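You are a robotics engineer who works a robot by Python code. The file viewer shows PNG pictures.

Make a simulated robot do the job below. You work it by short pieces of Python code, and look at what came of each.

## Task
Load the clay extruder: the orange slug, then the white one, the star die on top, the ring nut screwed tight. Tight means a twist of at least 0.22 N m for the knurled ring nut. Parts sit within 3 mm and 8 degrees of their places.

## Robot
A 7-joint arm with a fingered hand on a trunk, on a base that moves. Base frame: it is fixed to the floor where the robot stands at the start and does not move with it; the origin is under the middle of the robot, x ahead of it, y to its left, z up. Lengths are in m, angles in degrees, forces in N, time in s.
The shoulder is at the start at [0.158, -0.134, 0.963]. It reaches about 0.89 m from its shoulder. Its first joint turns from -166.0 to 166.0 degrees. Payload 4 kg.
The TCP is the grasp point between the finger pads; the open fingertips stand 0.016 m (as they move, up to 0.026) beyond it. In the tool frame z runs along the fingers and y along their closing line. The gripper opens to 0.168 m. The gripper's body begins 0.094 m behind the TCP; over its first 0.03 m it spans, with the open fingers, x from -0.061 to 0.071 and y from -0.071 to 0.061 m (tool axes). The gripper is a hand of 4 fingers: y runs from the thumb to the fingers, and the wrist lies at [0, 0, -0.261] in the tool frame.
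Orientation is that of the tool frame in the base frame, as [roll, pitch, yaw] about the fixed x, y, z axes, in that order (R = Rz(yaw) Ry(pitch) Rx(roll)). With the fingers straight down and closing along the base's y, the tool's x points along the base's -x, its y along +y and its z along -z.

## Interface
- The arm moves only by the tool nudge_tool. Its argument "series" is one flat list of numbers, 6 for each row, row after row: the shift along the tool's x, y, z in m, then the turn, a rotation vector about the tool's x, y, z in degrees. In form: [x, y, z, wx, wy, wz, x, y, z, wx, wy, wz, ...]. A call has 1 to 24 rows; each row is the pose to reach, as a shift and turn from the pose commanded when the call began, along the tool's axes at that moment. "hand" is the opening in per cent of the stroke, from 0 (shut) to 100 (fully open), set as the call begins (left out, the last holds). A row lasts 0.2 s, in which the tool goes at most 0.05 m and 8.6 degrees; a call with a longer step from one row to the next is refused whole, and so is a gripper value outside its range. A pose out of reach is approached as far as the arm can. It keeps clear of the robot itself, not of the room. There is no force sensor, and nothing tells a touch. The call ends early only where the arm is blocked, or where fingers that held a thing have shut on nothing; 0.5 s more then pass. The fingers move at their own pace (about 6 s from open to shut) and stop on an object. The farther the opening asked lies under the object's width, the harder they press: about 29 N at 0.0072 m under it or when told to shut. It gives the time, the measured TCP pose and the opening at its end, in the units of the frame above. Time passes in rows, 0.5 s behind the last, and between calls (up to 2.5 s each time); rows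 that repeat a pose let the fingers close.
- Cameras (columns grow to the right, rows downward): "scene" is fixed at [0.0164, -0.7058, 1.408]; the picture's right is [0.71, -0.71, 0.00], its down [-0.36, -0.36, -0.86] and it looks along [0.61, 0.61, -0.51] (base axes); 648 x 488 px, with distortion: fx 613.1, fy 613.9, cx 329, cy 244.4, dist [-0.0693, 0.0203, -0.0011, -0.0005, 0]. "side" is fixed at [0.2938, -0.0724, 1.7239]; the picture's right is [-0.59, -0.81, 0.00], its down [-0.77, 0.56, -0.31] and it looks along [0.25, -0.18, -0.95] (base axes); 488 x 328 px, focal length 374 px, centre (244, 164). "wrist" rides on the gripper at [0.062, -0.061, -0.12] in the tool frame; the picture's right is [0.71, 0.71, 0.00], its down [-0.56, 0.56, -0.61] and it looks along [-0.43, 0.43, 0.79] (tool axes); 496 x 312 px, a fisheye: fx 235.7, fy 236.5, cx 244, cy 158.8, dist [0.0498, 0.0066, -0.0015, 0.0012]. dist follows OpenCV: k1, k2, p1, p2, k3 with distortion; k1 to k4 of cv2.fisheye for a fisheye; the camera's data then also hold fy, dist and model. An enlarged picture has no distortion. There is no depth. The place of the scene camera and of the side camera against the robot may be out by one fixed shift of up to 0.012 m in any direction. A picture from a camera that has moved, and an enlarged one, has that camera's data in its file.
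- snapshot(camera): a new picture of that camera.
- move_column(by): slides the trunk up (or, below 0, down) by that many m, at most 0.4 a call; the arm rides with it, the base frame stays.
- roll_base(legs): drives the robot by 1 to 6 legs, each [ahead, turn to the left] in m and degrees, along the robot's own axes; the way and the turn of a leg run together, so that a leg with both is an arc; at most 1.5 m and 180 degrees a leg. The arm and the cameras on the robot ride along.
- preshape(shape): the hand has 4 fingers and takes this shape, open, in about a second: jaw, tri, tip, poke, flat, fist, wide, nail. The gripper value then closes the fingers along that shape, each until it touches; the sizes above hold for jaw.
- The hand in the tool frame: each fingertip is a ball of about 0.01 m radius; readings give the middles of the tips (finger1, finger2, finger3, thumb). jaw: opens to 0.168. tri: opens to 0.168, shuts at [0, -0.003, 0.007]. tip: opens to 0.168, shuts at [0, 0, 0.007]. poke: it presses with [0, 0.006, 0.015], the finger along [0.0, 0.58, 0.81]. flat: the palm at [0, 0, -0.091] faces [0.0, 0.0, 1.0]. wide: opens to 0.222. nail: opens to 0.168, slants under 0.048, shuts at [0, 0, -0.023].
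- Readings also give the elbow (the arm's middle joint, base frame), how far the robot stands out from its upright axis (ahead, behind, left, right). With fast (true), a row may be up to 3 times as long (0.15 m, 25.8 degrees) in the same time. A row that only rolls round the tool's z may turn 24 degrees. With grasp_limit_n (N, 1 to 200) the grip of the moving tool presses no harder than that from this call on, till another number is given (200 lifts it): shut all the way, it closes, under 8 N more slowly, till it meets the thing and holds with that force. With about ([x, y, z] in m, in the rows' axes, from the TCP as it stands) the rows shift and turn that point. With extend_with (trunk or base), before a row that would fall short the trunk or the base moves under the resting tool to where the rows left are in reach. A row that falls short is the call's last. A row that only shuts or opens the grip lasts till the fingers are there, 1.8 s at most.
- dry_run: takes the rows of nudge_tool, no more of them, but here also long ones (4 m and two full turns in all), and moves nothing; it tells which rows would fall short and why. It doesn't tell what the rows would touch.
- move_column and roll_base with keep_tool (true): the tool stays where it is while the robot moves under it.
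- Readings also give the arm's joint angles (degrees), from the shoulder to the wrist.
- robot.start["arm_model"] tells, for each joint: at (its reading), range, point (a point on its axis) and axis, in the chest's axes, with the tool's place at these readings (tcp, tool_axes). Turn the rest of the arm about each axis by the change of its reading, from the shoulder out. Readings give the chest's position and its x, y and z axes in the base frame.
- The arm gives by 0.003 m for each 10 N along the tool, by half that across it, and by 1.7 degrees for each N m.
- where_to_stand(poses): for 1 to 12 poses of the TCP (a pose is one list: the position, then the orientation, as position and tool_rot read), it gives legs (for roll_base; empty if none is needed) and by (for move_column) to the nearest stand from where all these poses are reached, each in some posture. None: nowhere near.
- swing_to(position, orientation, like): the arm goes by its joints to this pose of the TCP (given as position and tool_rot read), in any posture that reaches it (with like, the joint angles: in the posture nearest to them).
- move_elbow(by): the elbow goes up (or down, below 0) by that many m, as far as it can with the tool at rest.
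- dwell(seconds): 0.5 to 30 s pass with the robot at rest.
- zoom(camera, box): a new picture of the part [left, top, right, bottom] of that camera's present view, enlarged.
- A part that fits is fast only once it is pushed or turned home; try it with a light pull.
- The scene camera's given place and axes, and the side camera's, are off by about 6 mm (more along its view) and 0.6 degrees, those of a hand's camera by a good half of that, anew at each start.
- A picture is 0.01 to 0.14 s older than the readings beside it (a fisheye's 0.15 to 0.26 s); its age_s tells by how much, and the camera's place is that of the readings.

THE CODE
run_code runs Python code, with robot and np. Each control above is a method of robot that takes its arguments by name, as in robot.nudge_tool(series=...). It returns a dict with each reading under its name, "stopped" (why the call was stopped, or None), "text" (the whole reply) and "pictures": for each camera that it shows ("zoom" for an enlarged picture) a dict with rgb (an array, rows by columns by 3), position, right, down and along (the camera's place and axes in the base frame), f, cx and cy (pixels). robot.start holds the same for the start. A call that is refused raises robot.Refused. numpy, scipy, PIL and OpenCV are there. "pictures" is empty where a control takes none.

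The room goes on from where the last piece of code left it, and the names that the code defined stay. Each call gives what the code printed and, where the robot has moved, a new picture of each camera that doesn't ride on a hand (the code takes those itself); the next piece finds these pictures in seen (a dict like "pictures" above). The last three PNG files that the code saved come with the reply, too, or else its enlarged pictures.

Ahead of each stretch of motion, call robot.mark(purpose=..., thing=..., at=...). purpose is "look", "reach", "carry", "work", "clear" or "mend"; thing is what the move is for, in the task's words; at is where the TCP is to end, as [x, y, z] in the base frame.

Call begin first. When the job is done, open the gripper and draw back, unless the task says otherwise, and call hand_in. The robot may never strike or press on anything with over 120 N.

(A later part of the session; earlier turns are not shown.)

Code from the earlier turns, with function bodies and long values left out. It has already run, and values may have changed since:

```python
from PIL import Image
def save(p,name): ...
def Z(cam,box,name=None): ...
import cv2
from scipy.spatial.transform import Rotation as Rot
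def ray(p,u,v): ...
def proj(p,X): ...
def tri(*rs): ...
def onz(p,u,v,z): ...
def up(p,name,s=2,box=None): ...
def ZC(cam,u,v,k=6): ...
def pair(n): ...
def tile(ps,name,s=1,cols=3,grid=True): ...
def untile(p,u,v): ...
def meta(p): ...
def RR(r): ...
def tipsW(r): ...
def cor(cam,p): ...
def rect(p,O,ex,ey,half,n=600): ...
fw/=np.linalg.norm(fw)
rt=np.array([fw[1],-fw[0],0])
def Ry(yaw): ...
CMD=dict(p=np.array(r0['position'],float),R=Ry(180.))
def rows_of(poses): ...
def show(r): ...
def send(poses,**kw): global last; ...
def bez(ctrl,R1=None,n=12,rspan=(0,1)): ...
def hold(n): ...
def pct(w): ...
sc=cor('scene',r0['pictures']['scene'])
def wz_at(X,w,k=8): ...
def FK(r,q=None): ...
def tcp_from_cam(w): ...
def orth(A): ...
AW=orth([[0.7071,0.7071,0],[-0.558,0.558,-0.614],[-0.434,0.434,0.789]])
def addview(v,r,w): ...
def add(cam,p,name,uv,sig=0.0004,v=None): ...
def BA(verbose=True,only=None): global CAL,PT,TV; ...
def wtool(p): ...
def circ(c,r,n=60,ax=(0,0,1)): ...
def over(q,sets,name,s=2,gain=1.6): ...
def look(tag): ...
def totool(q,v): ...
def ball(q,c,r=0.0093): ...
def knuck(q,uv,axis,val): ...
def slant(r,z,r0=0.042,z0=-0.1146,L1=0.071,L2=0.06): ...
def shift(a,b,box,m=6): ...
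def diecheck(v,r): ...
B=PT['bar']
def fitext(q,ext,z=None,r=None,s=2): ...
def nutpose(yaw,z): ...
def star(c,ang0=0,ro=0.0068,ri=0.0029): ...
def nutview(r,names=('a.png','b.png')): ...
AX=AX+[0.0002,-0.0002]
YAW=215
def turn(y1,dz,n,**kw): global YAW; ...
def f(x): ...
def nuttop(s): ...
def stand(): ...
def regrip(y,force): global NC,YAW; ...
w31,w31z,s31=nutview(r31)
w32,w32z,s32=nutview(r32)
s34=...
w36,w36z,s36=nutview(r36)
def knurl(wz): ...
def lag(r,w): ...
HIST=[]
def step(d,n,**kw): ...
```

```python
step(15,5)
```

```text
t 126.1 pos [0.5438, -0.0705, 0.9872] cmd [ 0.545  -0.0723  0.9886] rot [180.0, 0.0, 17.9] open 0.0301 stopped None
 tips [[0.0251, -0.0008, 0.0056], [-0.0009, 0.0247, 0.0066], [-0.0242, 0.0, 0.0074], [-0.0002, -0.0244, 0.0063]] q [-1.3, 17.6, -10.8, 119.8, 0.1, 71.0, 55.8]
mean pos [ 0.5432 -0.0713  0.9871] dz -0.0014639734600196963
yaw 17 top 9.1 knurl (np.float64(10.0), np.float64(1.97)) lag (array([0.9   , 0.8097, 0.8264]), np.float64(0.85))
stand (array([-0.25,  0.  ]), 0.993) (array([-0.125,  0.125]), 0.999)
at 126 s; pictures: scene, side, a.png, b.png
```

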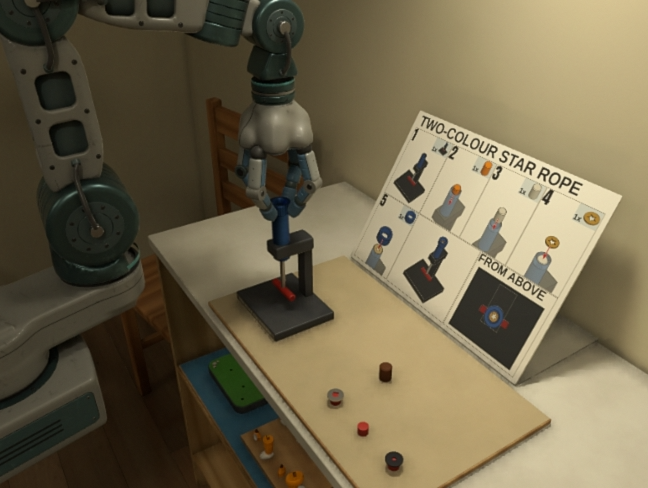

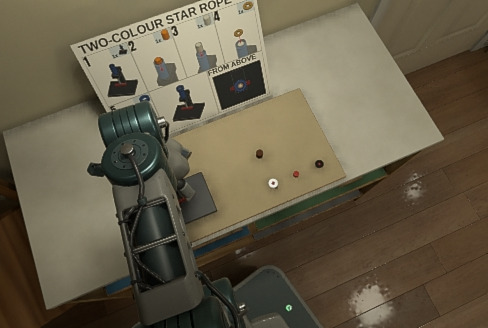

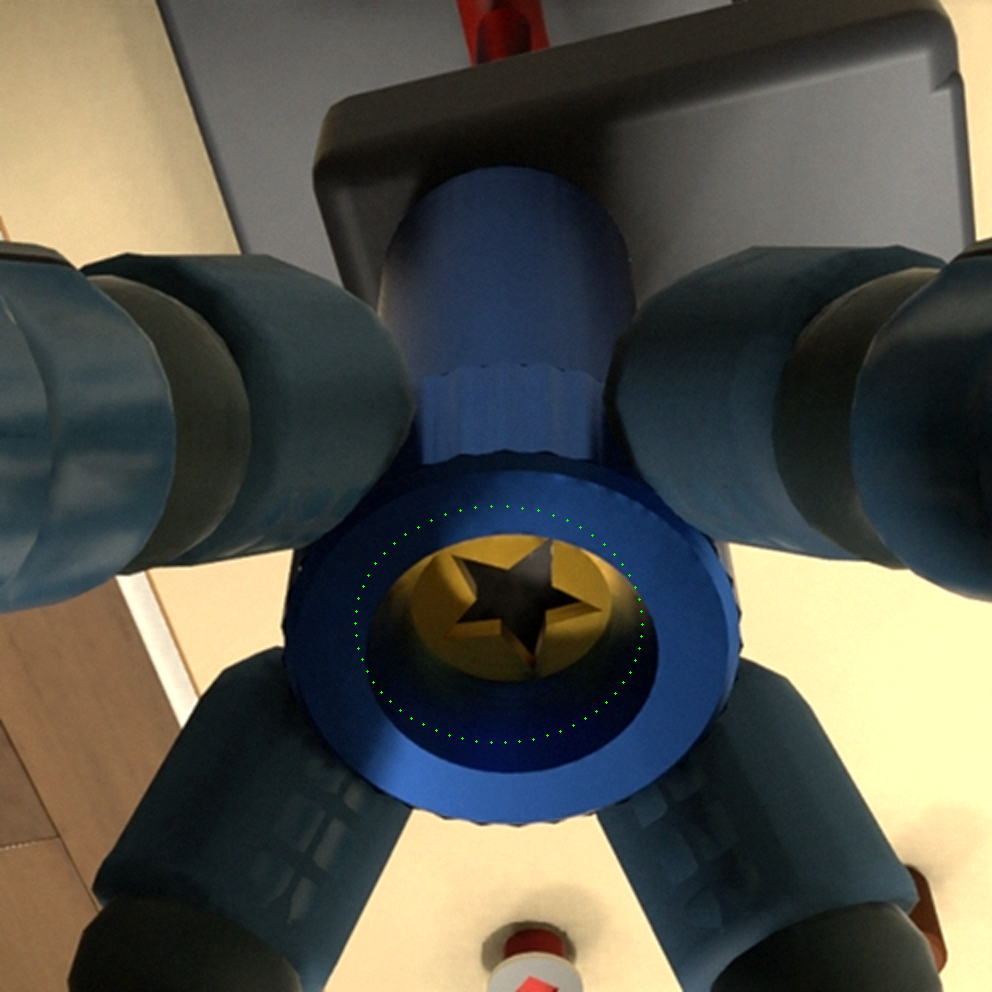

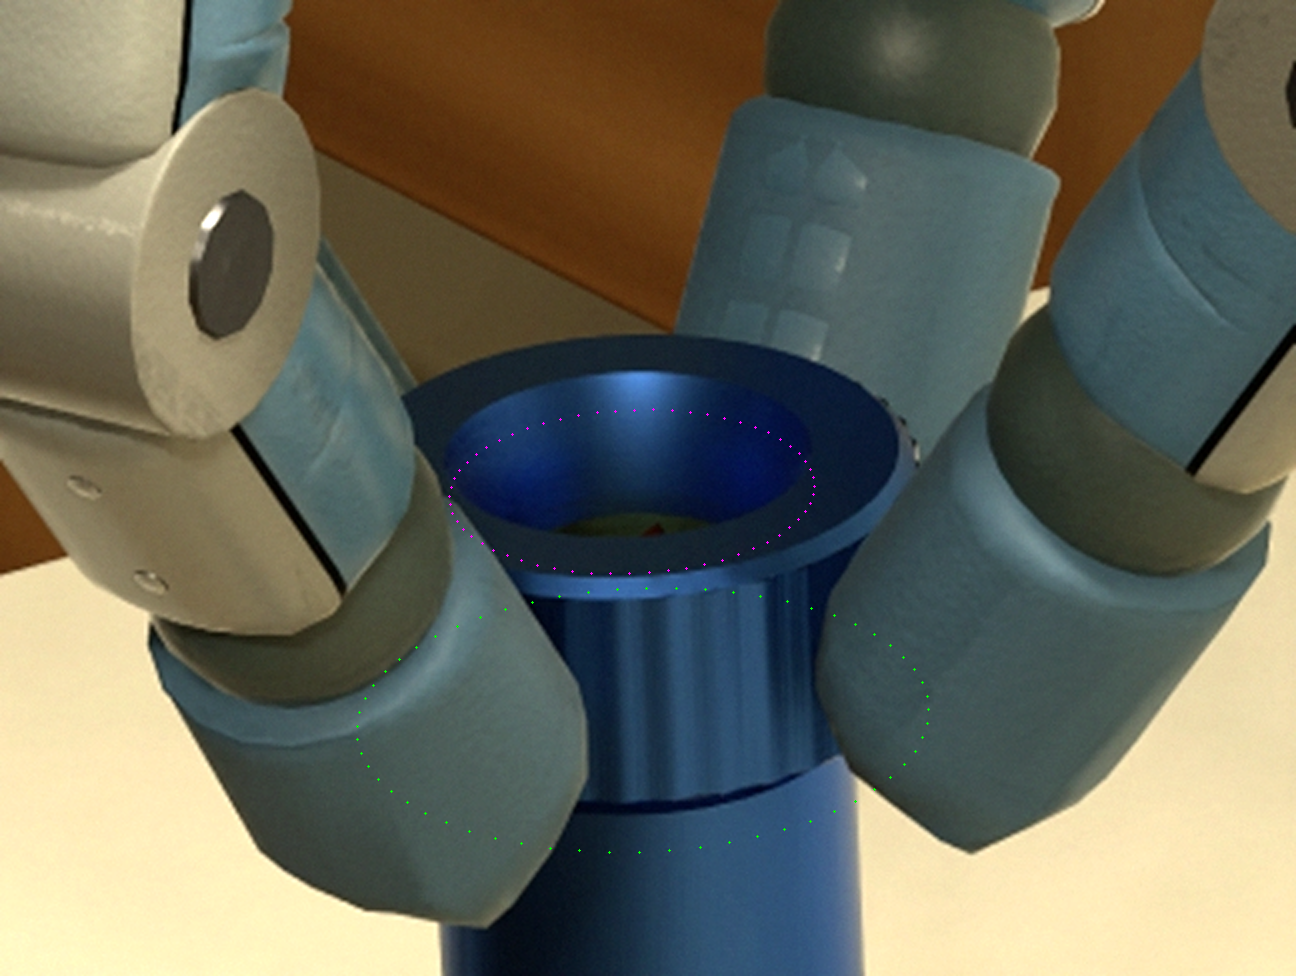

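```python
def camlag():
    w=robot.snapshot(camera='wrist')['pictures']['wrist']
    return w,Rot.from_matrix(orth([w['right'],w['down'],w['along']]).T@AW).as_euler('xyz',degrees=True)[2]-YAW
wl,l=camlag();print('settled lag',l)
wlz=Z('wrist',[185,70,305,190]);print(knurl(wlz))
def worldrot(a,b,guess):
    # turn of the world about the tool axis between two wrist pictures, from the mat plane
    q=wtool(a);zt=0.9871-0.7897
    rr=np.linspace(0.09,0.35,140);out=[]
    def pol(p,off):
        an=np.radians(np.linspace(-180,180,1440,endpoint=False)+off)
        X=np.stack([rr[:,None]*np.cos(an),rr[:,None]*np.sin(an),np.full((len(rr),len(an)),zt)],-1)
        uv=proj(q,X.reshape(-1,3)).reshape(len(rr),-1,2).astype(np.float32)
        G=np.log(cv2.cvtColor(np.asarray(p['rgb']).astype(np.uint8),cv2.COLOR_RGB2GRAY).astype(np.float32)+10)
        G=cv2.GaussianBlur(G,(0,0),1)-cv2.GaussianBlur(G,(0,0),3)
        m=(uv[...,0]>20)&(uv[...,0]<476)&(uv[...,1]>8)&((uv[...,1]<80)|(((uv[...,0]<70)|(uv[...,0]>425))&(uv[...,1]<200)))
        return cv2.remap(G,uv[...,0]-0.5,uv[...,1]-0.5,cv2.INTER_LINEAR),m
    A,ma=pol(a,0)
    for off in guess+np.arange(-1.5,1.5,0.03):
        Bm,mb=pol(b,off);m=ma&mb;out.append((np.corrcoef(A[m],Bm[m])[0,1],off))
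    return max(out)
for (y0,_,wa,_,_),(y1,_,wb,_,_) in zip(HIST[1:],HIST[2:]): print(y0,y1,worldrot(wa,wb,y1-y0))
print('since',worldrot(HIST[-1][2],wl,0))
```

```text
settled lag 0.8263783198471408
(np.float64(10.0), np.float64(2.04))
45 37 (np.float64(0.7768144951281059), np.float64(-8.239999999999998))
37 32 (np.float64(0.8707701610708031), np.float64(-5.239999999999998))
32 17 (np.float64(0.6357624261646007), np.float64(-13.829999999999998))
since (np.float64(0.9960521624250045), np.float64(1.3322676295501878e-15))
at 126 s; pictures: 320_zoom.png
```

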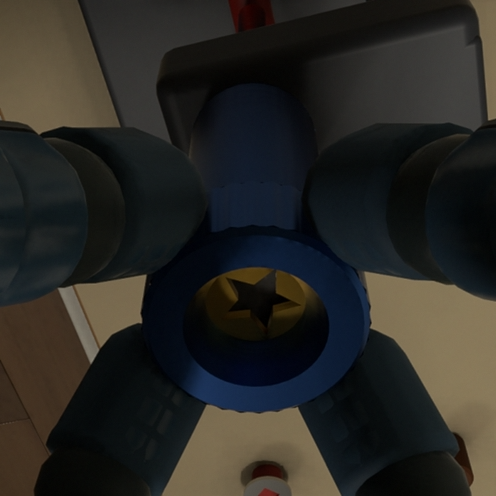

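```python
from scipy.optimize import minimize
def prep(p):
    G=np.log(cv2.cvtColor(np.asarray(p['rgb']).astype(np.uint8),cv2.COLOR_RGB2GRAY).astype(np.float32)+10)
    return cv2.GaussianBlur(G,(0,0),1)-cv2.GaussianBlur(G,(0,0),3)
def align(a,b,dy,xl=62,xr=432,yt=78):
    q=wtool(a);zt=0.9871-0.7897
    U,V=np.meshgrid(np.arange(22,474,1.0),np.arange(8,290,1.0))
    m=((V<yt)|(U<xl)|(U>xr))&(np.hypot(U-244,V-158.8)<252)
    K=np.array([[q['f'],0,q['cx']],[0,q['fy'],q['cy']],[0,0,1.]])
    n=cv2.fisheye.undistortPoints(np.stack([U[m]+0.5,V[m]+0.5],1)[None],K,np.array(q['dist']))[0]
    d=n[:,:1]*q['right']+n[:,1:]*q['down']+q['along'];ok=d[:,2]/np.linalg.norm(d,axis=1)>0.3
    X=q['position']+d*((zt-q['position'][2])/d[:,2])[:,None]
    return X[ok],prep(a)[V[m].astype(int),U[m].astype(int)][ok],prep(b),q
def relrot(a,b,ya,dy,xl=62,xr=432,yt=78):
    X,va,Gb,q=align(a,b,dy,xl,xr,yt)
    W=X@Ry(ya).T+[0.5445,-0.072,0.9871]-PT['mA'];u_=W@fw;v_=W@rt
    ok=(u_>-0.02)&(u_<0.30)&(v_>-0.3)&(v_<0.8)&(np.hypot(X[:,0],X[:,1])>0.085)
    X,va=X[ok],va[ok]
    def smp(x):
        R=Rot.from_euler('xyz',[x[0],x[1],dy+x[2]],degrees=True).as_matrix()
        uv=proj(q,X@R.T).astype(np.float32);return uv
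    uv=smp([0,0,0]);k=((uv[:,1]<yt)|(uv[:,0]<xl)|(uv[:,0]>xr))&(uv[:,1]>8)&(uv[:,0]>15)&(uv[:,0]<480)&(np.hypot(uv[:,0]-244,uv[:,1]-158.8)<252)
    X,va=X[k][:32000],va[k][:32000]
    def c(x):
        uv=smp(x);return -np.corrcoef(va,cv2.remap(Gb,uv[None,:,0]-0.5,uv[None,:,1]-0.5,cv2.INTER_CUBIC)[0])[0,1]
    o=minimize(c,[0,0,0],method='Nelder-Mead',options=dict(initial_simplex=np.vstack([np.zeros(3),0.3*np.eye(3)]),xatol=0.005));return np.round(o.x,2),round(-o.fun,3)
seq=[(95,w31),(95,w36)]+[(h[0],h[2]) for h in HIST]
for (y0,wa),(y1,wb) in zip(seq,seq[1:]): print(y0,y1,relrot(wa,wb,y0,y1-y0))
```

```text
95 95 (array([ 0.21, -0.05,  0.31]), np.float64(0.976))
95 70 (array([-0.14, -0.15,  1.83]), np.float64(0.876))
70 45 (array([-0.37,  0.21, -1.4 ]), np.float64(0.672))
45 37 (array([ 0.19,  0.05, -0.18]), np.float64(0.97))
37 32 (array([-0.09,  0.1 , -0.24]), np.float64(0.977))
32 17 (array([-0.17, -0.17,  1.56]), np.float64(0.949))
at 126 s; pictures: none, as the robot has not moved
```

```python
cam_a=ZC('scene',*proj(sc,CMD['p']+CMD['R']@np.array([0.068,-0.068,-0.13]))[0],12)
robot.mark(purpose='clear',thing='ring nut',at=[float(v) for v in PT['bar']+[0,0,0.008]])
r40=send(hold(1),hand=pct(0.050))
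wr,l=camlag();print('lag now',lag(r40,wr))
print('spring-back',relrot(wl,wr,17,0),worldrot(wl,wr,0))
s40=ZC('scene',280,203,12);print(nuttop(s40));over(s40,[],'a.png',gain=2.2,s=1.5);stand()
```

```text
t 127.8 pos [0.544, -0.0705, 0.9873] cmd [ 0.545  -0.0723  0.9886] rot [-180.0, 0.1, 17.0] open 0.0515 stopped None
 tips [[0.0343, -0.0004, 0.0062], [-0.0003, 0.0347, 0.007], [-0.0351, 0.0, 0.007], [0.0007, -0.0347, 0.0058]] q [-1.5, 17.8, -10.7, 119.7, 0.0, 71.0, 56.7]
lag now (array([ 0.    ,  0.0043, -0.0423]), np.float64(-0.01))
spring-back (array([-0.01, -0.  , -1.66]), np.float64(0.952)) (np.float64(0.8770350623735048), np.float64(-1.5))
9.2
stand (array([-0.25,  0.  ]), 0.993) (array([-0.125,  0.125]), 0.999)
at 128 s; pictures: scene, side, a.png
```

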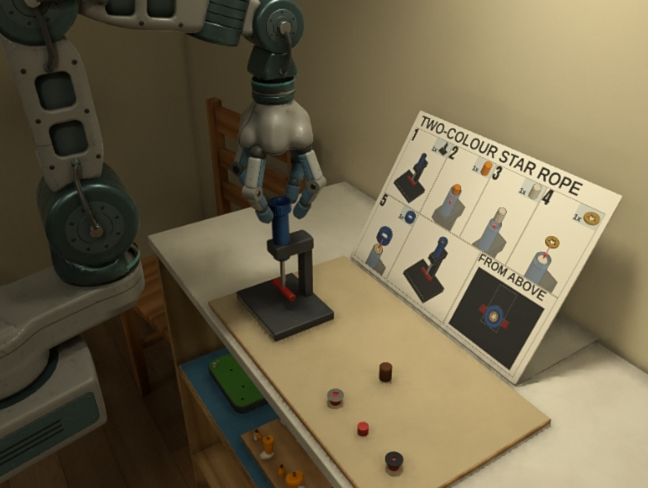

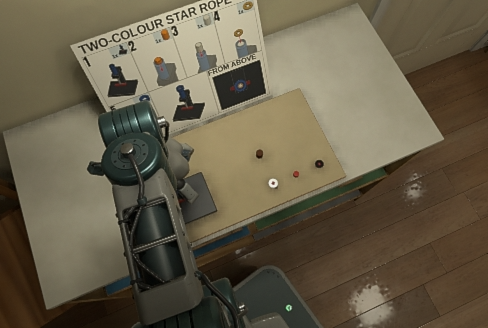

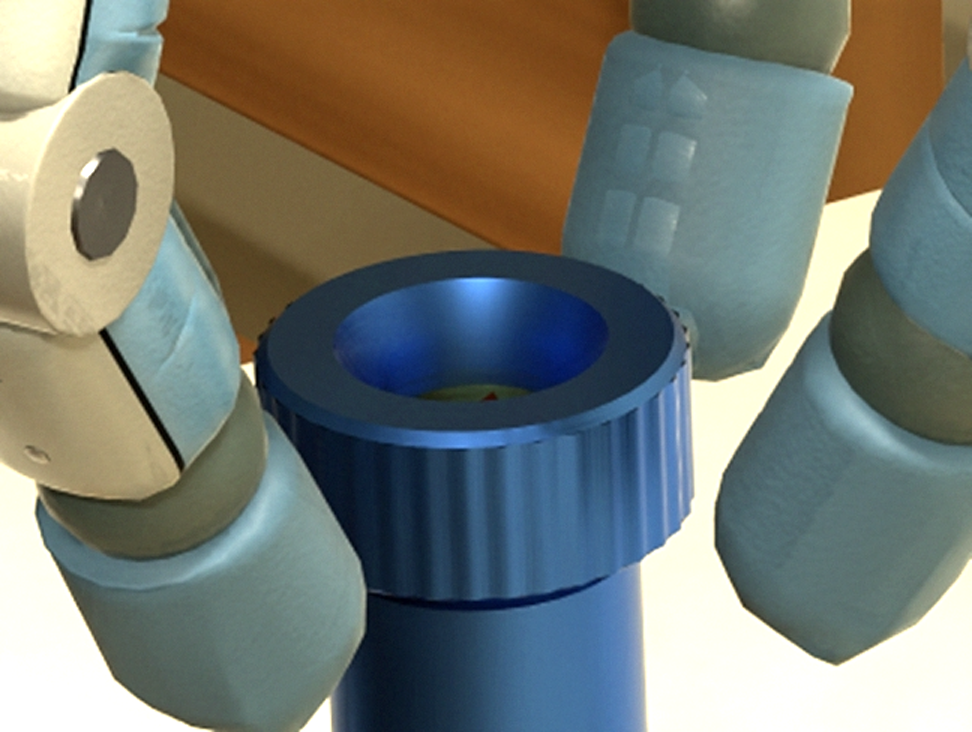

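```python
sp=HIST[-1][4]
print('knurl',shift(sp,s40,(305,305,395,380),8),'top edge',shift(sp,s40,(300,275,400,305),8),'hole',shift(sp,s40,(270,175,380,200),8))
wz=Z('wrist',[185,70,305,190]);print(knurl(wlz),knurl(wz))
A=np.hstack([np.asarray(p['rgb'])[150:420,250:480] for p in (sp,s40)]);A=np.clip(A*2.5,0,255).astype(np.uint8)
Image.fromarray(A).resize((1380,810),Image.BICUBIC).save('a.png')
```

```text
knurl (array([ 2.125, -6.125]), 0.868) top edge (array([ 1.875, -0.875]), 0.936) hole (array([-0.375, -0.625]), 0.992)
(np.float64(10.0), np.float64(2.04)) (np.float64(9.9), np.float64(4.39))
at 128 s; pictures: a.png
```

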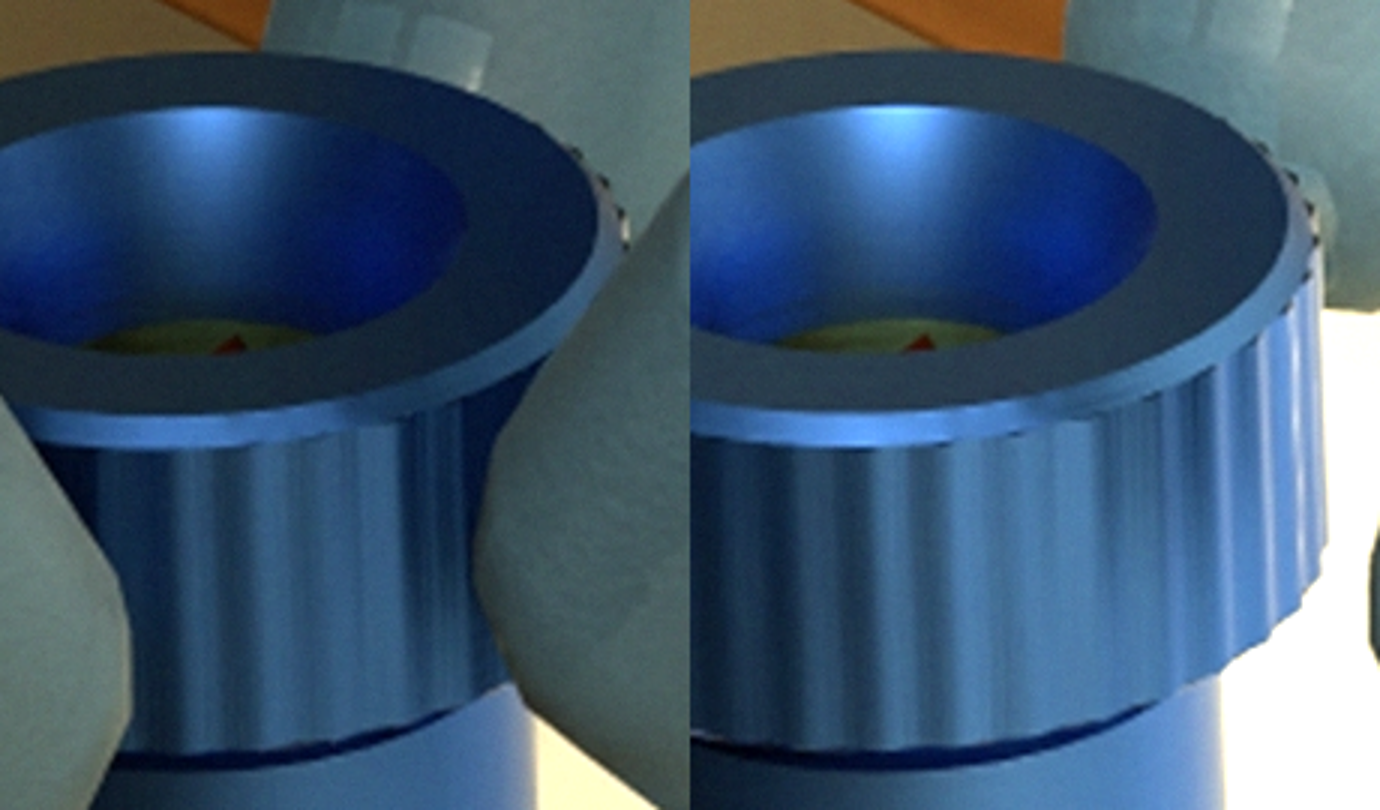

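```python
from scipy.ndimage import map_coordinates,gaussian_filter1d
def edgeh(s,r,a0,a1,z0,ch=2,span=0.0008):
    q=cor('scene',s);G=np.asarray(s['rgb']).astype(float)[...,ch]
    a=np.radians(np.linspace(a0,a1,60));U=np.stack([np.cos(a),np.sin(a),0*a],1)
    zs=z0+np.arange(-span,span,0.00001);pr=[]
    for z in zs:
        uv=proj(q,B+[0,0,z]+r*U);pr.append(map_coordinates(G,[uv[:,1]-0.5,uv[:,0]-0.5],order=1).mean())
    g=np.abs(gaussian_filter1d(np.array(pr),8,order=1));i=g.argmax();k=(abs(zs-zs[i])<0.0003);w=np.clip(g[k]-0.3*g[i],0,None)
    return round((zs[k]*w).sum()/w.sum()*1000,3)
s40b=ZC('scene',280,203,12)
for nm,s,z0 in [('430',s31,0.01195),('610',s32,0.0112),('925',s34,0.0099),('1060',s36,0.0093),('1085',HIST[0][4],0.0092),('1123',HIST[3][4],0.0092),('1138',HIST[4][4],0.0092),('free',s40,0.0092),('free2',s40b,0.0092)]:
    print(nm,edgeh(s,0.0114,40,60,z0),edgeh(s,0.0171,228,238,z0,span=0.0006),edgeh(s,0.0171,42,58,z0,ch=1))
A=np.hstack([np.asarray(p['rgb'])[200:430,130:385] for p in (wlz,wz)]).astype(float);A=np.clip(255*(A/110)**0.7,0,255).astype(np.uint8)
Image.fromarray(A).resize((1530,690),Image.BICUBIC).save('a.png')
```

```text
430 11.963 11.956 11.783
610 11.194 11.203 11.048
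925 9.879 9.898 9.729
1060 9.325 9.319 9.162
1085 9.2 9.234 9.058
1123 9.102 9.11 8.974
1138 9.091 9.082 8.927
free 9.178 9.202 9.025
free2 9.177 9.201 9.026
at 128 s; pictures: a.png
```

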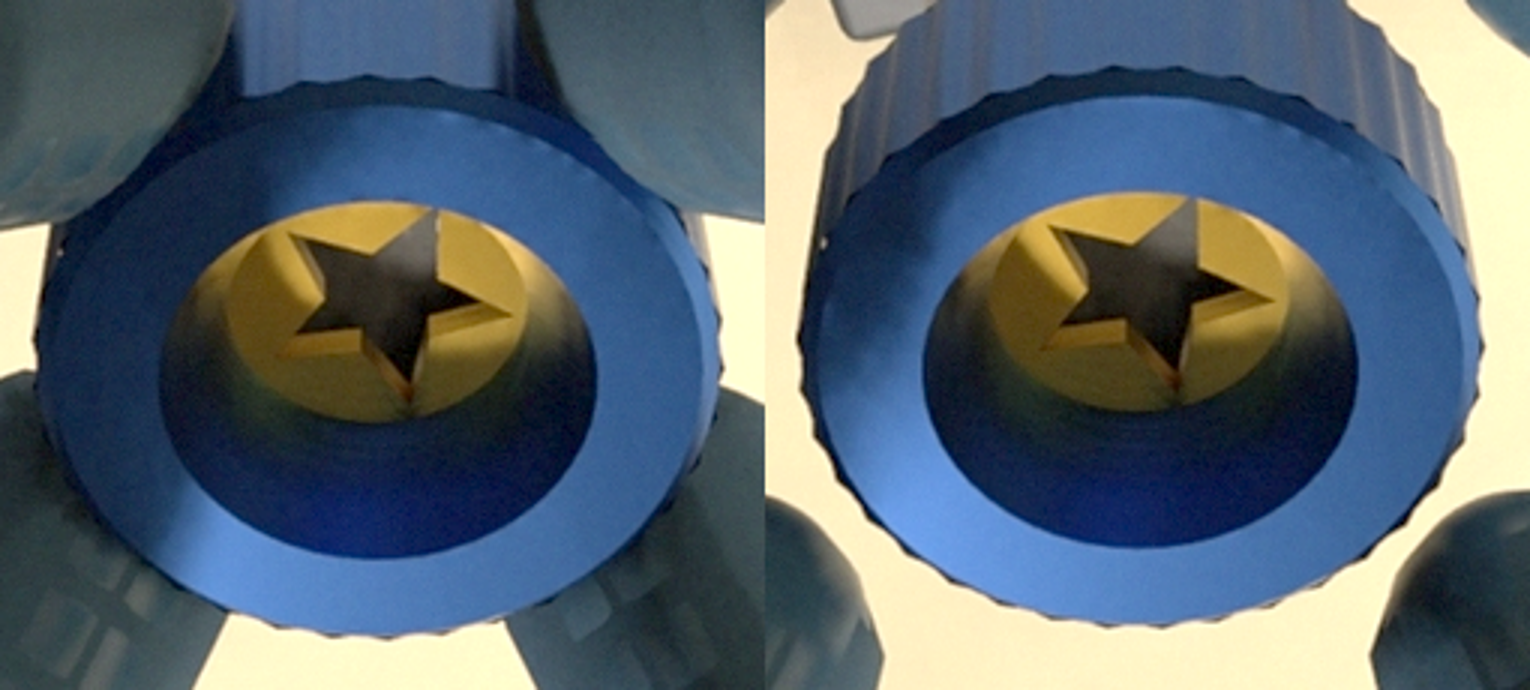

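```python
def kn(wz): return round(knurl10(wz),2)
def knurl10(wz):
    G=cv2.cvtColor(np.asarray(wz['rgb']).astype(np.uint8),cv2.COLOR_RGB2GRAY).astype(np.float32)
    us=np.arange(214,296);ys=[]
    for u in us:
        col=G[394:420,u];lo=col[:3].mean();hi=col[-3:].mean();ys.append(394+np.sum(np.clip((hi-col)/(hi-lo),0,1)))
    ys=np.array(ys);pf=np.polyfit(us,ys,2);uc=-pf[1]/2/pf[0];res=ys-np.polyval(pf,us)
    a=np.degrees(np.arcsin((us-uc)/107.0))
    return np.angle(np.sum(res*np.exp(2j*np.pi*a/10)))/2/np.pi*10
def meas(r):
    w=robot.snapshot(camera='wrist')['pictures']['wrist'];z=Z('wrist',[185,70,305,190]);s=ZC('scene',280,203,12)
    hh=(edgeh(s,0.0114,40,60,0.0091),edgeh(s,0.0171,228,238,0.0091,span=0.0006),edgeh(s,0.0171,42,58,0.0091,ch=1))
    rr=relrot(wr,w,17,YAW-17)
    print('cmd turn',17-YAW,'image lag',rr,'reading lag',lag(r,w)[1],'knurl',kn(z),'height',round(np.mean(hh),3),hh);stand()
    M.append((YAW,r,w,z,s));over(wtool(z),[],'a.png',gain=2.2,s=1.5);over(s,[],'b.png',gain=2.2,s=1.5)
M=[];print('before',kn(wlz),'free',kn(wz))
robot.mark(purpose='work',thing='ring nut',at=[float(v) for v in PT['bar']+[0,0,0.008]])
AX=AX+[0.0003,0.0004]
r=send([nutpose(YAW,CMD['p'][2])]*2,hand=0,grasp_limit_n=15);meas(r)
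r=turn(YAW-3,0,2);meas(r)
```

```text
before 2.53 free 4.74
t 129.4 pos [0.5443, -0.0713, 0.9871] cmd [ 0.5453 -0.0719  0.9886] rot [-180.0, 0.1, 17.0] open 0.033 stopped None
 tips [[0.0245, -0.0003, 0.0069], [-0.0002, 0.0254, 0.0073], [-0.025, -0.0002, 0.0069], [0.0007, -0.025, 0.0064]] q [-1.5, 17.8, -10.6, 119.6, 0.0, 71.0, 56.6]
cmd turn 0 image lag (array([ 0.1 , -0.05, -0.19]), np.float64(0.897)) reading lag 0.03 knurl 4.74 height 9.031 (np.float64(9.089), np.float64(9.078), np.float64(8.926))
stand (array([-0.25,  0.  ]), 0.993) (array([-0.125,  0.125]), 0.999)
t 130.8 pos [0.5444, -0.0713, 0.9872] cmd [ 0.5453 -0.0719  0.9886] rot [179.8, 0.1, 14.2] open 0.0335 stopped None
 tips [[0.0238, 0.0004, 0.0058], [-0.0002, 0.0254, 0.0073], [-0.025, -0.0002, 0.0069], [-0.0006, -0.0239, 0.0047]] q [-2.0, 18.4, -10.6, 119.6, 0.5, 70.9, 59.1]
cmd turn 3 image lag (array([ 0.28, -0.12, -0.1 ]), np.float64(0.882)) reading lag 0.09 knurl -2.49 height 9.037 (np.float64(9.095), np.float64(9.086), np.float64(8.93))
stand (array([-0.25,  0.  ]), 0.993) (array([-0.125,  0.125]), 0.999)
at 131 s; pictures: scene, side, a.png, b.png
```

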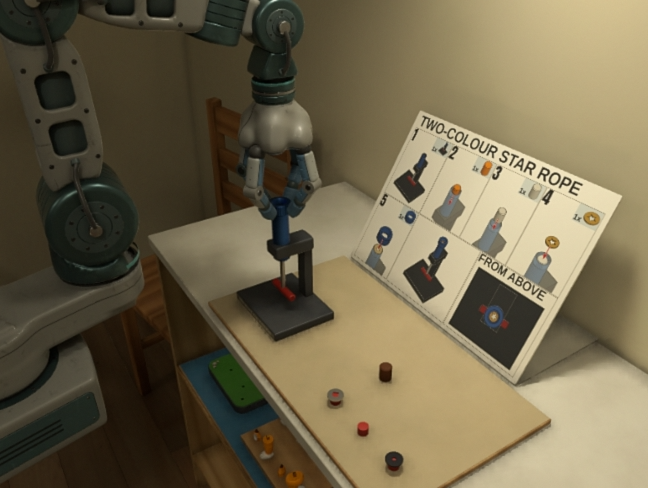

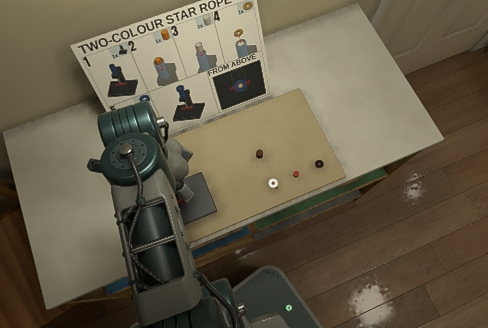

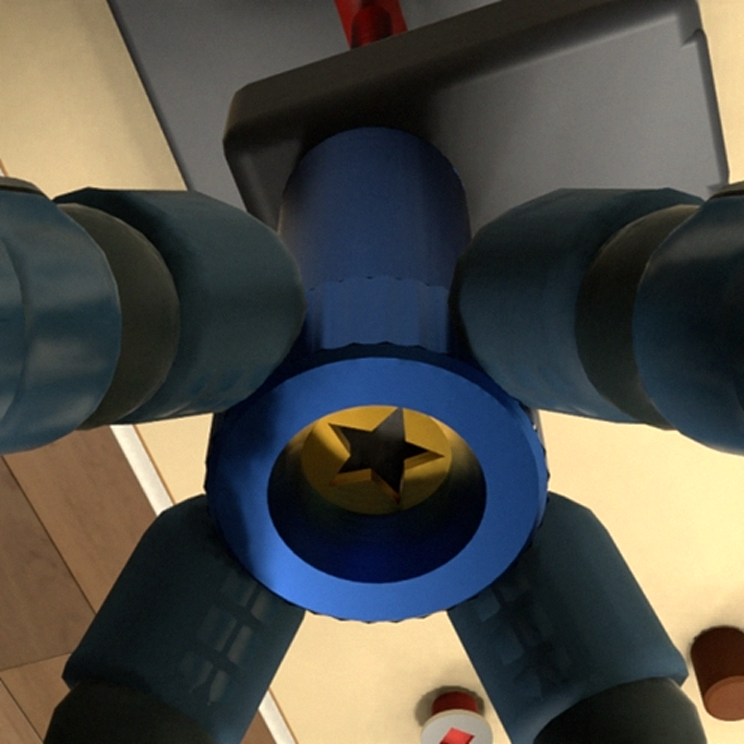

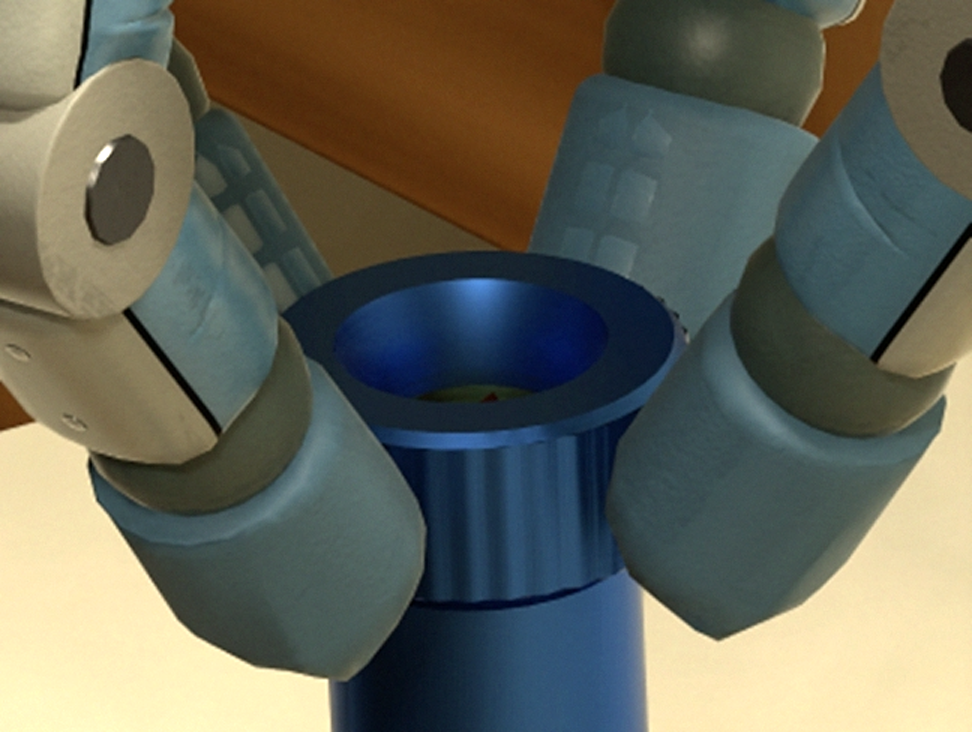

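```python
r=turn(YAW-7,0,3);meas(r)
A=np.hstack([np.asarray(m[4]['rgb'])[165:420,270:480] for m in M]);A=np.clip(A*2.5,0,255).astype(np.uint8)
Image.fromarray(A).resize((int(A.shape[1]*2.5),int(A.shape[0]*2.5)),Image.BICUBIC).save('c.png')
```

```text
t 131.7 pos [0.5446, -0.0714, 0.9873] cmd [ 0.5453 -0.0719  0.9886] rot [179.7, -0.1, 7.4] open 0.0336 stopped None
 tips [[0.0238, 0.0004, 0.0058], [0.0002, 0.0249, 0.0059], [-0.025, -0.0002, 0.0069], [-0.0006, -0.0239, 0.0047]] q [-3.1, 19.9, -10.5, 119.5, 0.8, 70.8, 65.0]
cmd turn 10 image lag (array([ 0.38, -0.16,  2.01]), np.float64(0.871)) reading lag 0.42 knurl 2.11 height 9.035 (np.float64(9.096), np.float64(9.083), np.float64(8.927))
stand (array([-0.25,  0.  ]), 0.993) (array([-0.125,  0.125]), 0.999)
at 132 s; pictures: scene, side, a.png, b.png, c.png
```

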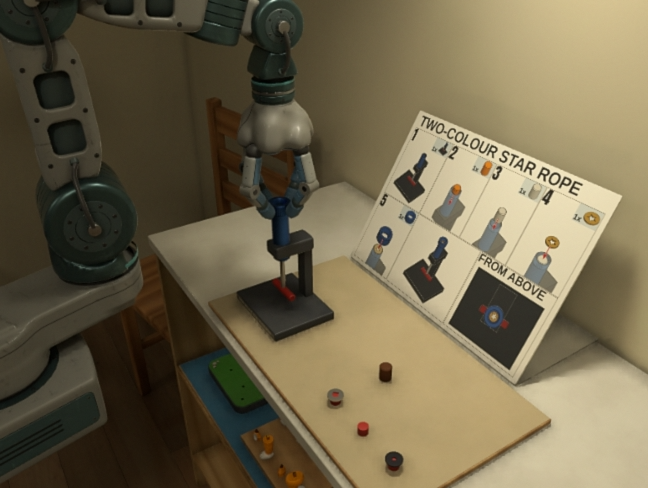

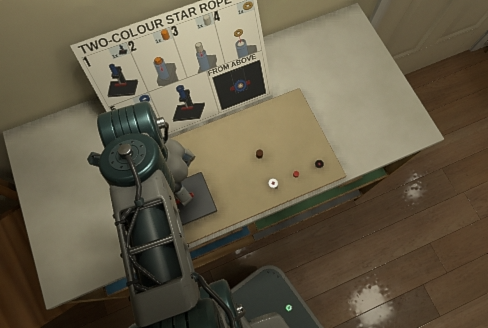

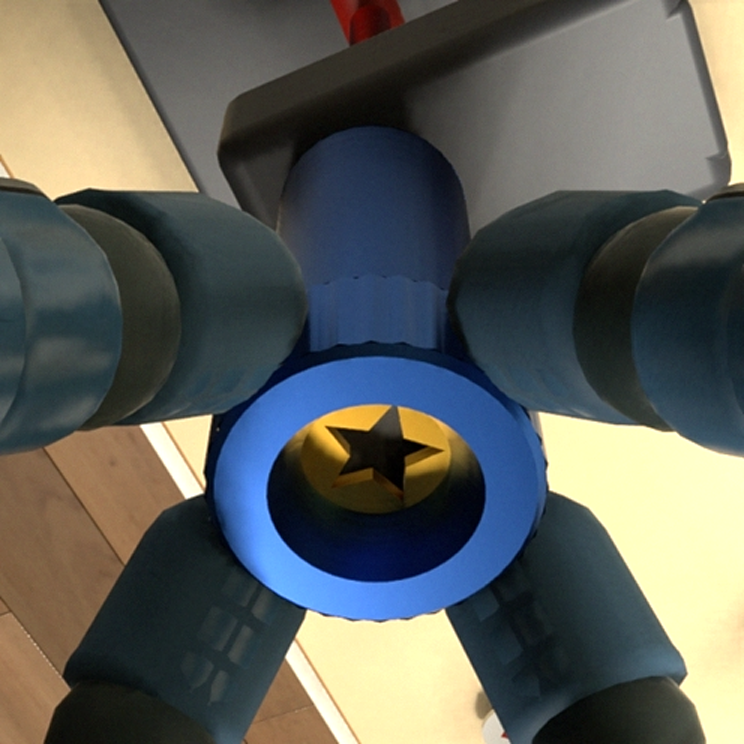

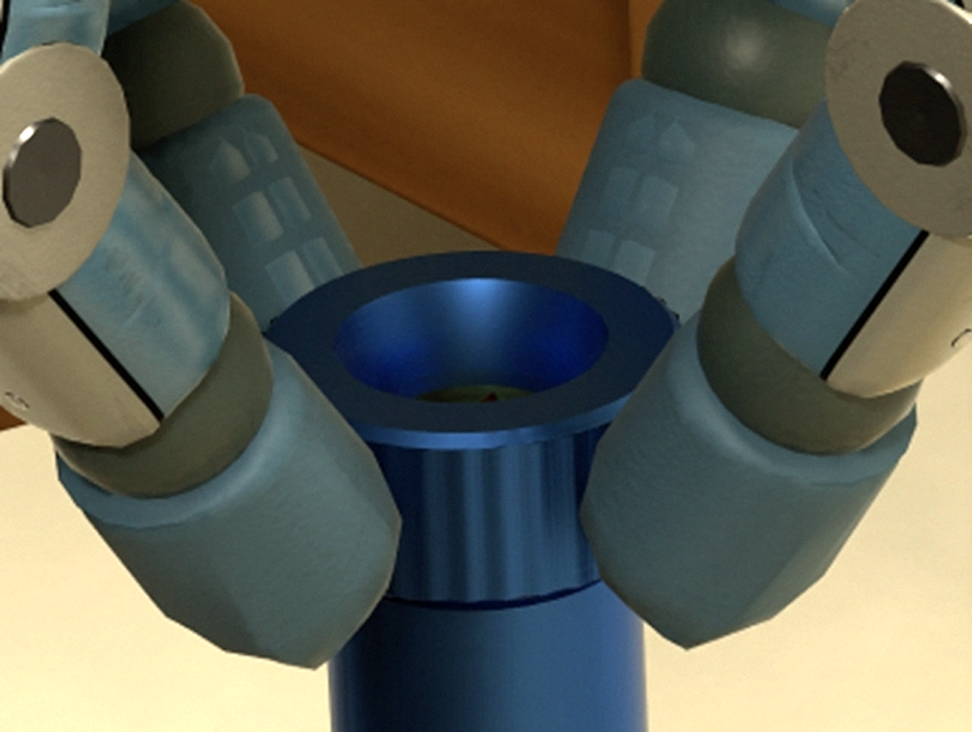

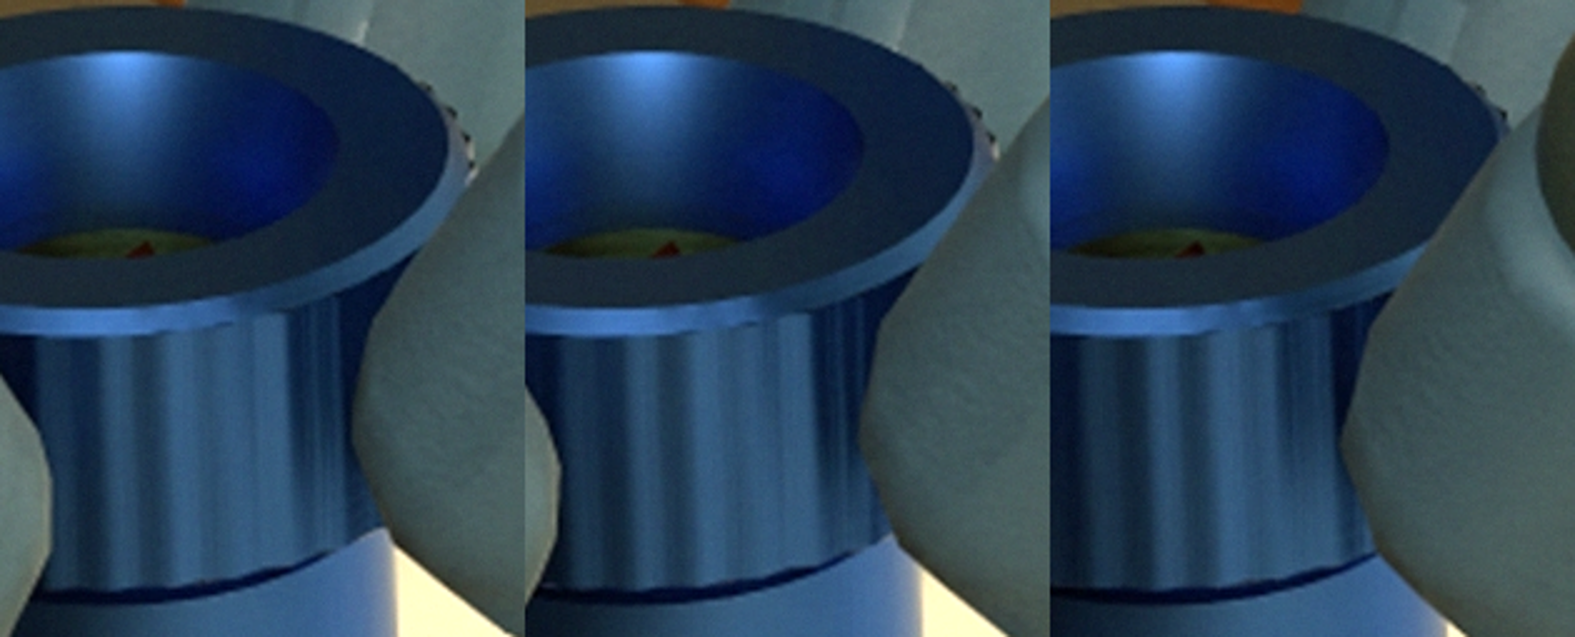

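```python
def twist(d,n,pre=0,**kw):
    global YAW
    z0=CMD['p'][2];ps=[nutpose(YAW,z0)]*pre
    for i in range(1,n+1):
        u=i/n;s=u*u*(3-2*u);ps.append(nutpose(YAW-d*s,z0))
    ps+=[ps[-1]]*2
    r=send(ps,**kw);YAW-=d;meas(r)
    A=np.hstack([np.asarray(m[4]['rgb'])[165:420,200:410] for m in M[-3:]]);A=np.clip(A*2.5,0,255).astype(np.uint8)
    Image.fromarray(A).resize((int(A.shape[1]*2.5),int(A.shape[0]*2.5)),Image.BICUBIC).save('c.png')
twist(10,5,pre=1,hand=0,grasp_limit_n=28)
```

```text
t 133.3 pos [0.5447, -0.0716, 0.987] cmd [ 0.5454 -0.0719  0.9886] rot [179.7, 0.0, -1.9] open 0.0331 stopped None
 tips [[0.0233, 0.0, 0.006], [0.0002, 0.0249, 0.0059], [-0.0239, -0.0003, 0.0059], [0.0003, -0.0227, 0.0051]] q [-4.5, 22.1, -9.9, 118.9, 0.8, 70.9, 73.6]
cmd turn 20 image lag (array([ 0.37, -0.09,  0.84]), np.float64(0.801)) reading lag 1.12 knurl -2.42 height 9.034 (np.float64(9.098), np.float64(9.075), np.float64(8.93))
stand (array([-0.375,  0.   ]), 0.993) (array([-0.25 ,  0.125]), 0.999)
at 133 s; pictures: scene, side, a.png, b.png, c.png
```

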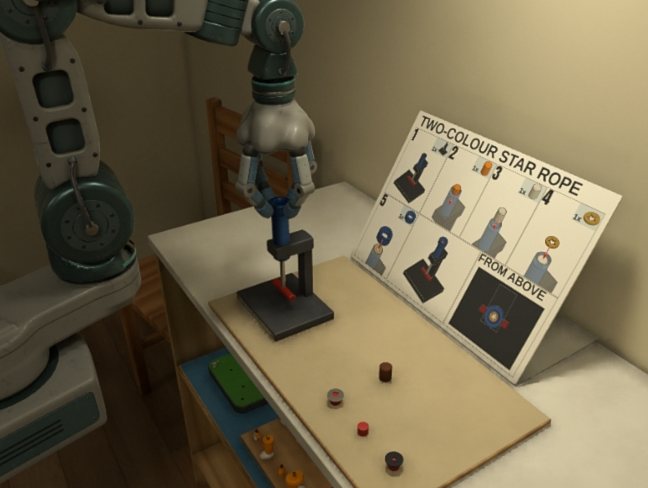

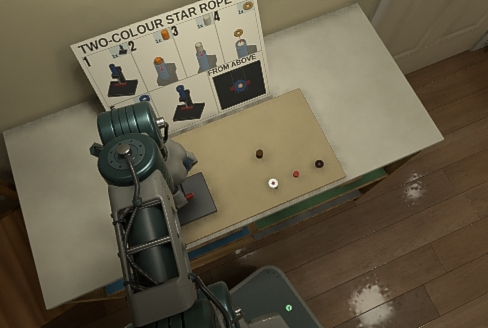

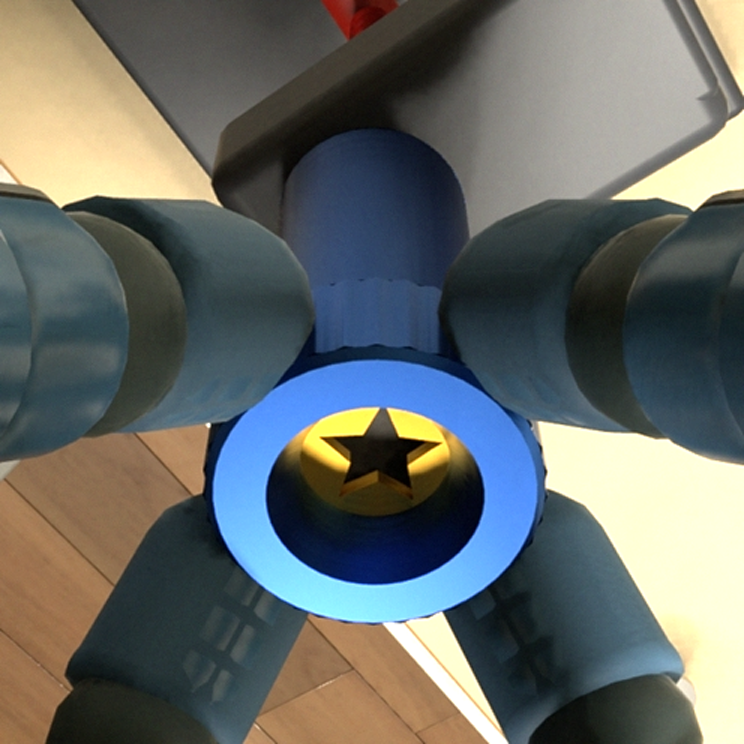

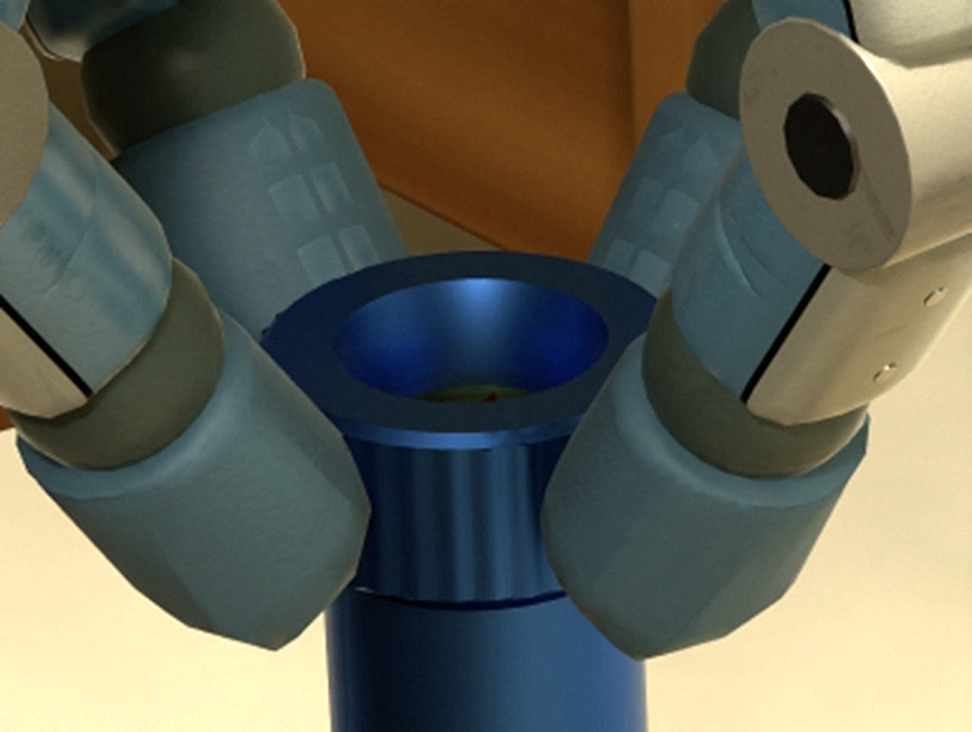

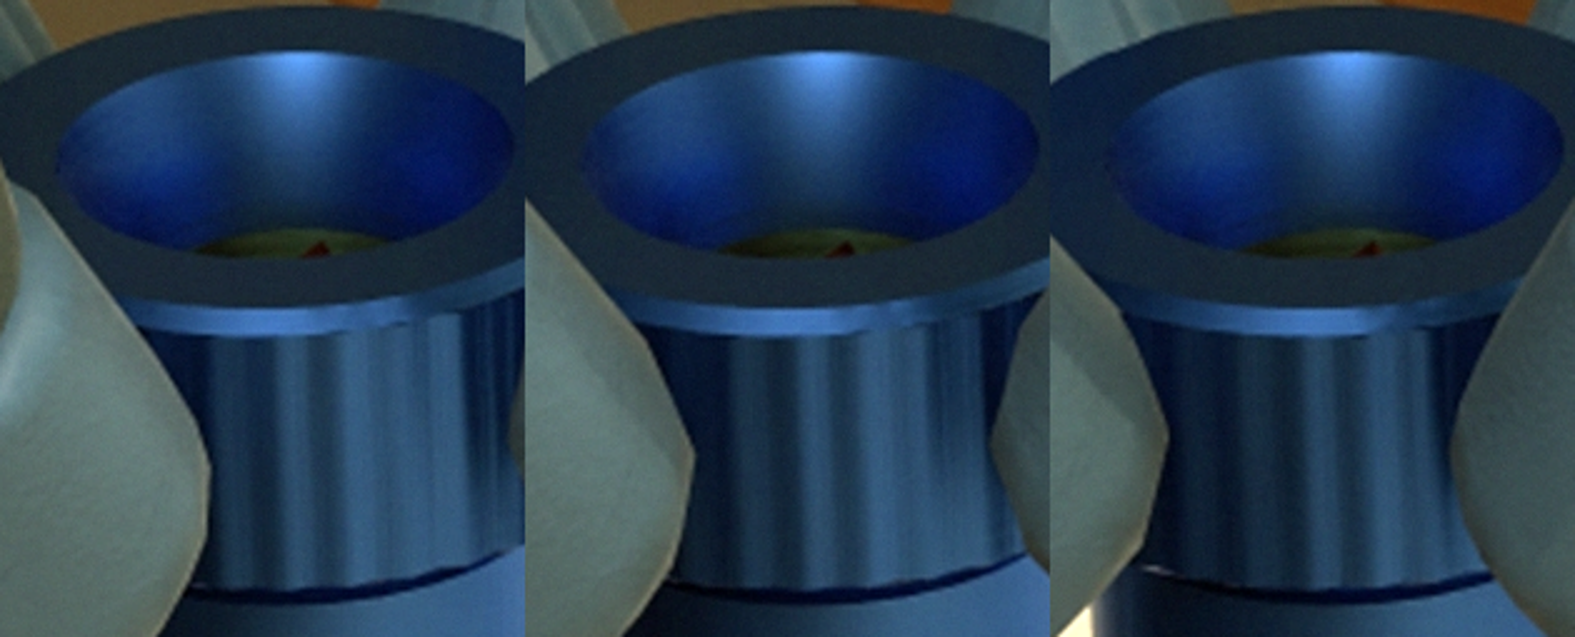

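```python
wa=robot.snapshot(camera='wrist')['pictures']['wrist']
robot.mark(purpose='clear',thing='ring nut',at=[float(v) for v in PT['bar']+[0,0,0.008]])
r=send(hold(1),hand=pct(0.052));meas(r)
print('spring-back',relrot(wa,M[-1][2],YAW,0),relrot(M[-2][2],wa,YAW,0))
A=np.hstack([np.asarray(m[4]['rgb'])[165:420,200:410] for m in M[-3:]]);A=np.clip(A*2.5,0,255).astype(np.uint8)
Image.fromarray(A).resize((int(A.shape[1]*2.5),int(A.shape[0]*2.5)),Image.BICUBIC).save('c.png')
```

```text
t 135.0 pos [0.5448, -0.0715, 0.9867] cmd [ 0.5454 -0.0719  0.9886] rot [179.8, 0.1, -2.9] open 0.0527 stopped None
 tips [[0.0368, -0.0002, 0.0071], [0.0002, 0.0365, 0.0062], [-0.035, -0.0002, 0.0077], [-0.0006, -0.0345, 0.0061]] q [-4.6, 22.3, -9.8, 118.9, 0.7, 70.9, 74.6]
cmd turn 20 image lag (array([ 0.2 , -0.11, -0.1 ]), np.float64(0.791)) reading lag 0.08 knurl 4.26 height 9.147 (np.float64(9.189), np.float64(9.21), np.float64(9.042))
stand (array([-0.375,  0.   ]), 0.992) (array([-0.25 ,  0.125]), 0.999)
spring-back (array([-0.06,  0.04, -0.99]), np.float64(0.943)) (array([0., 0., 0.]), np.float64(0.998))
at 135 s; pictures: scene, side, a.png, b.png, c.png
```

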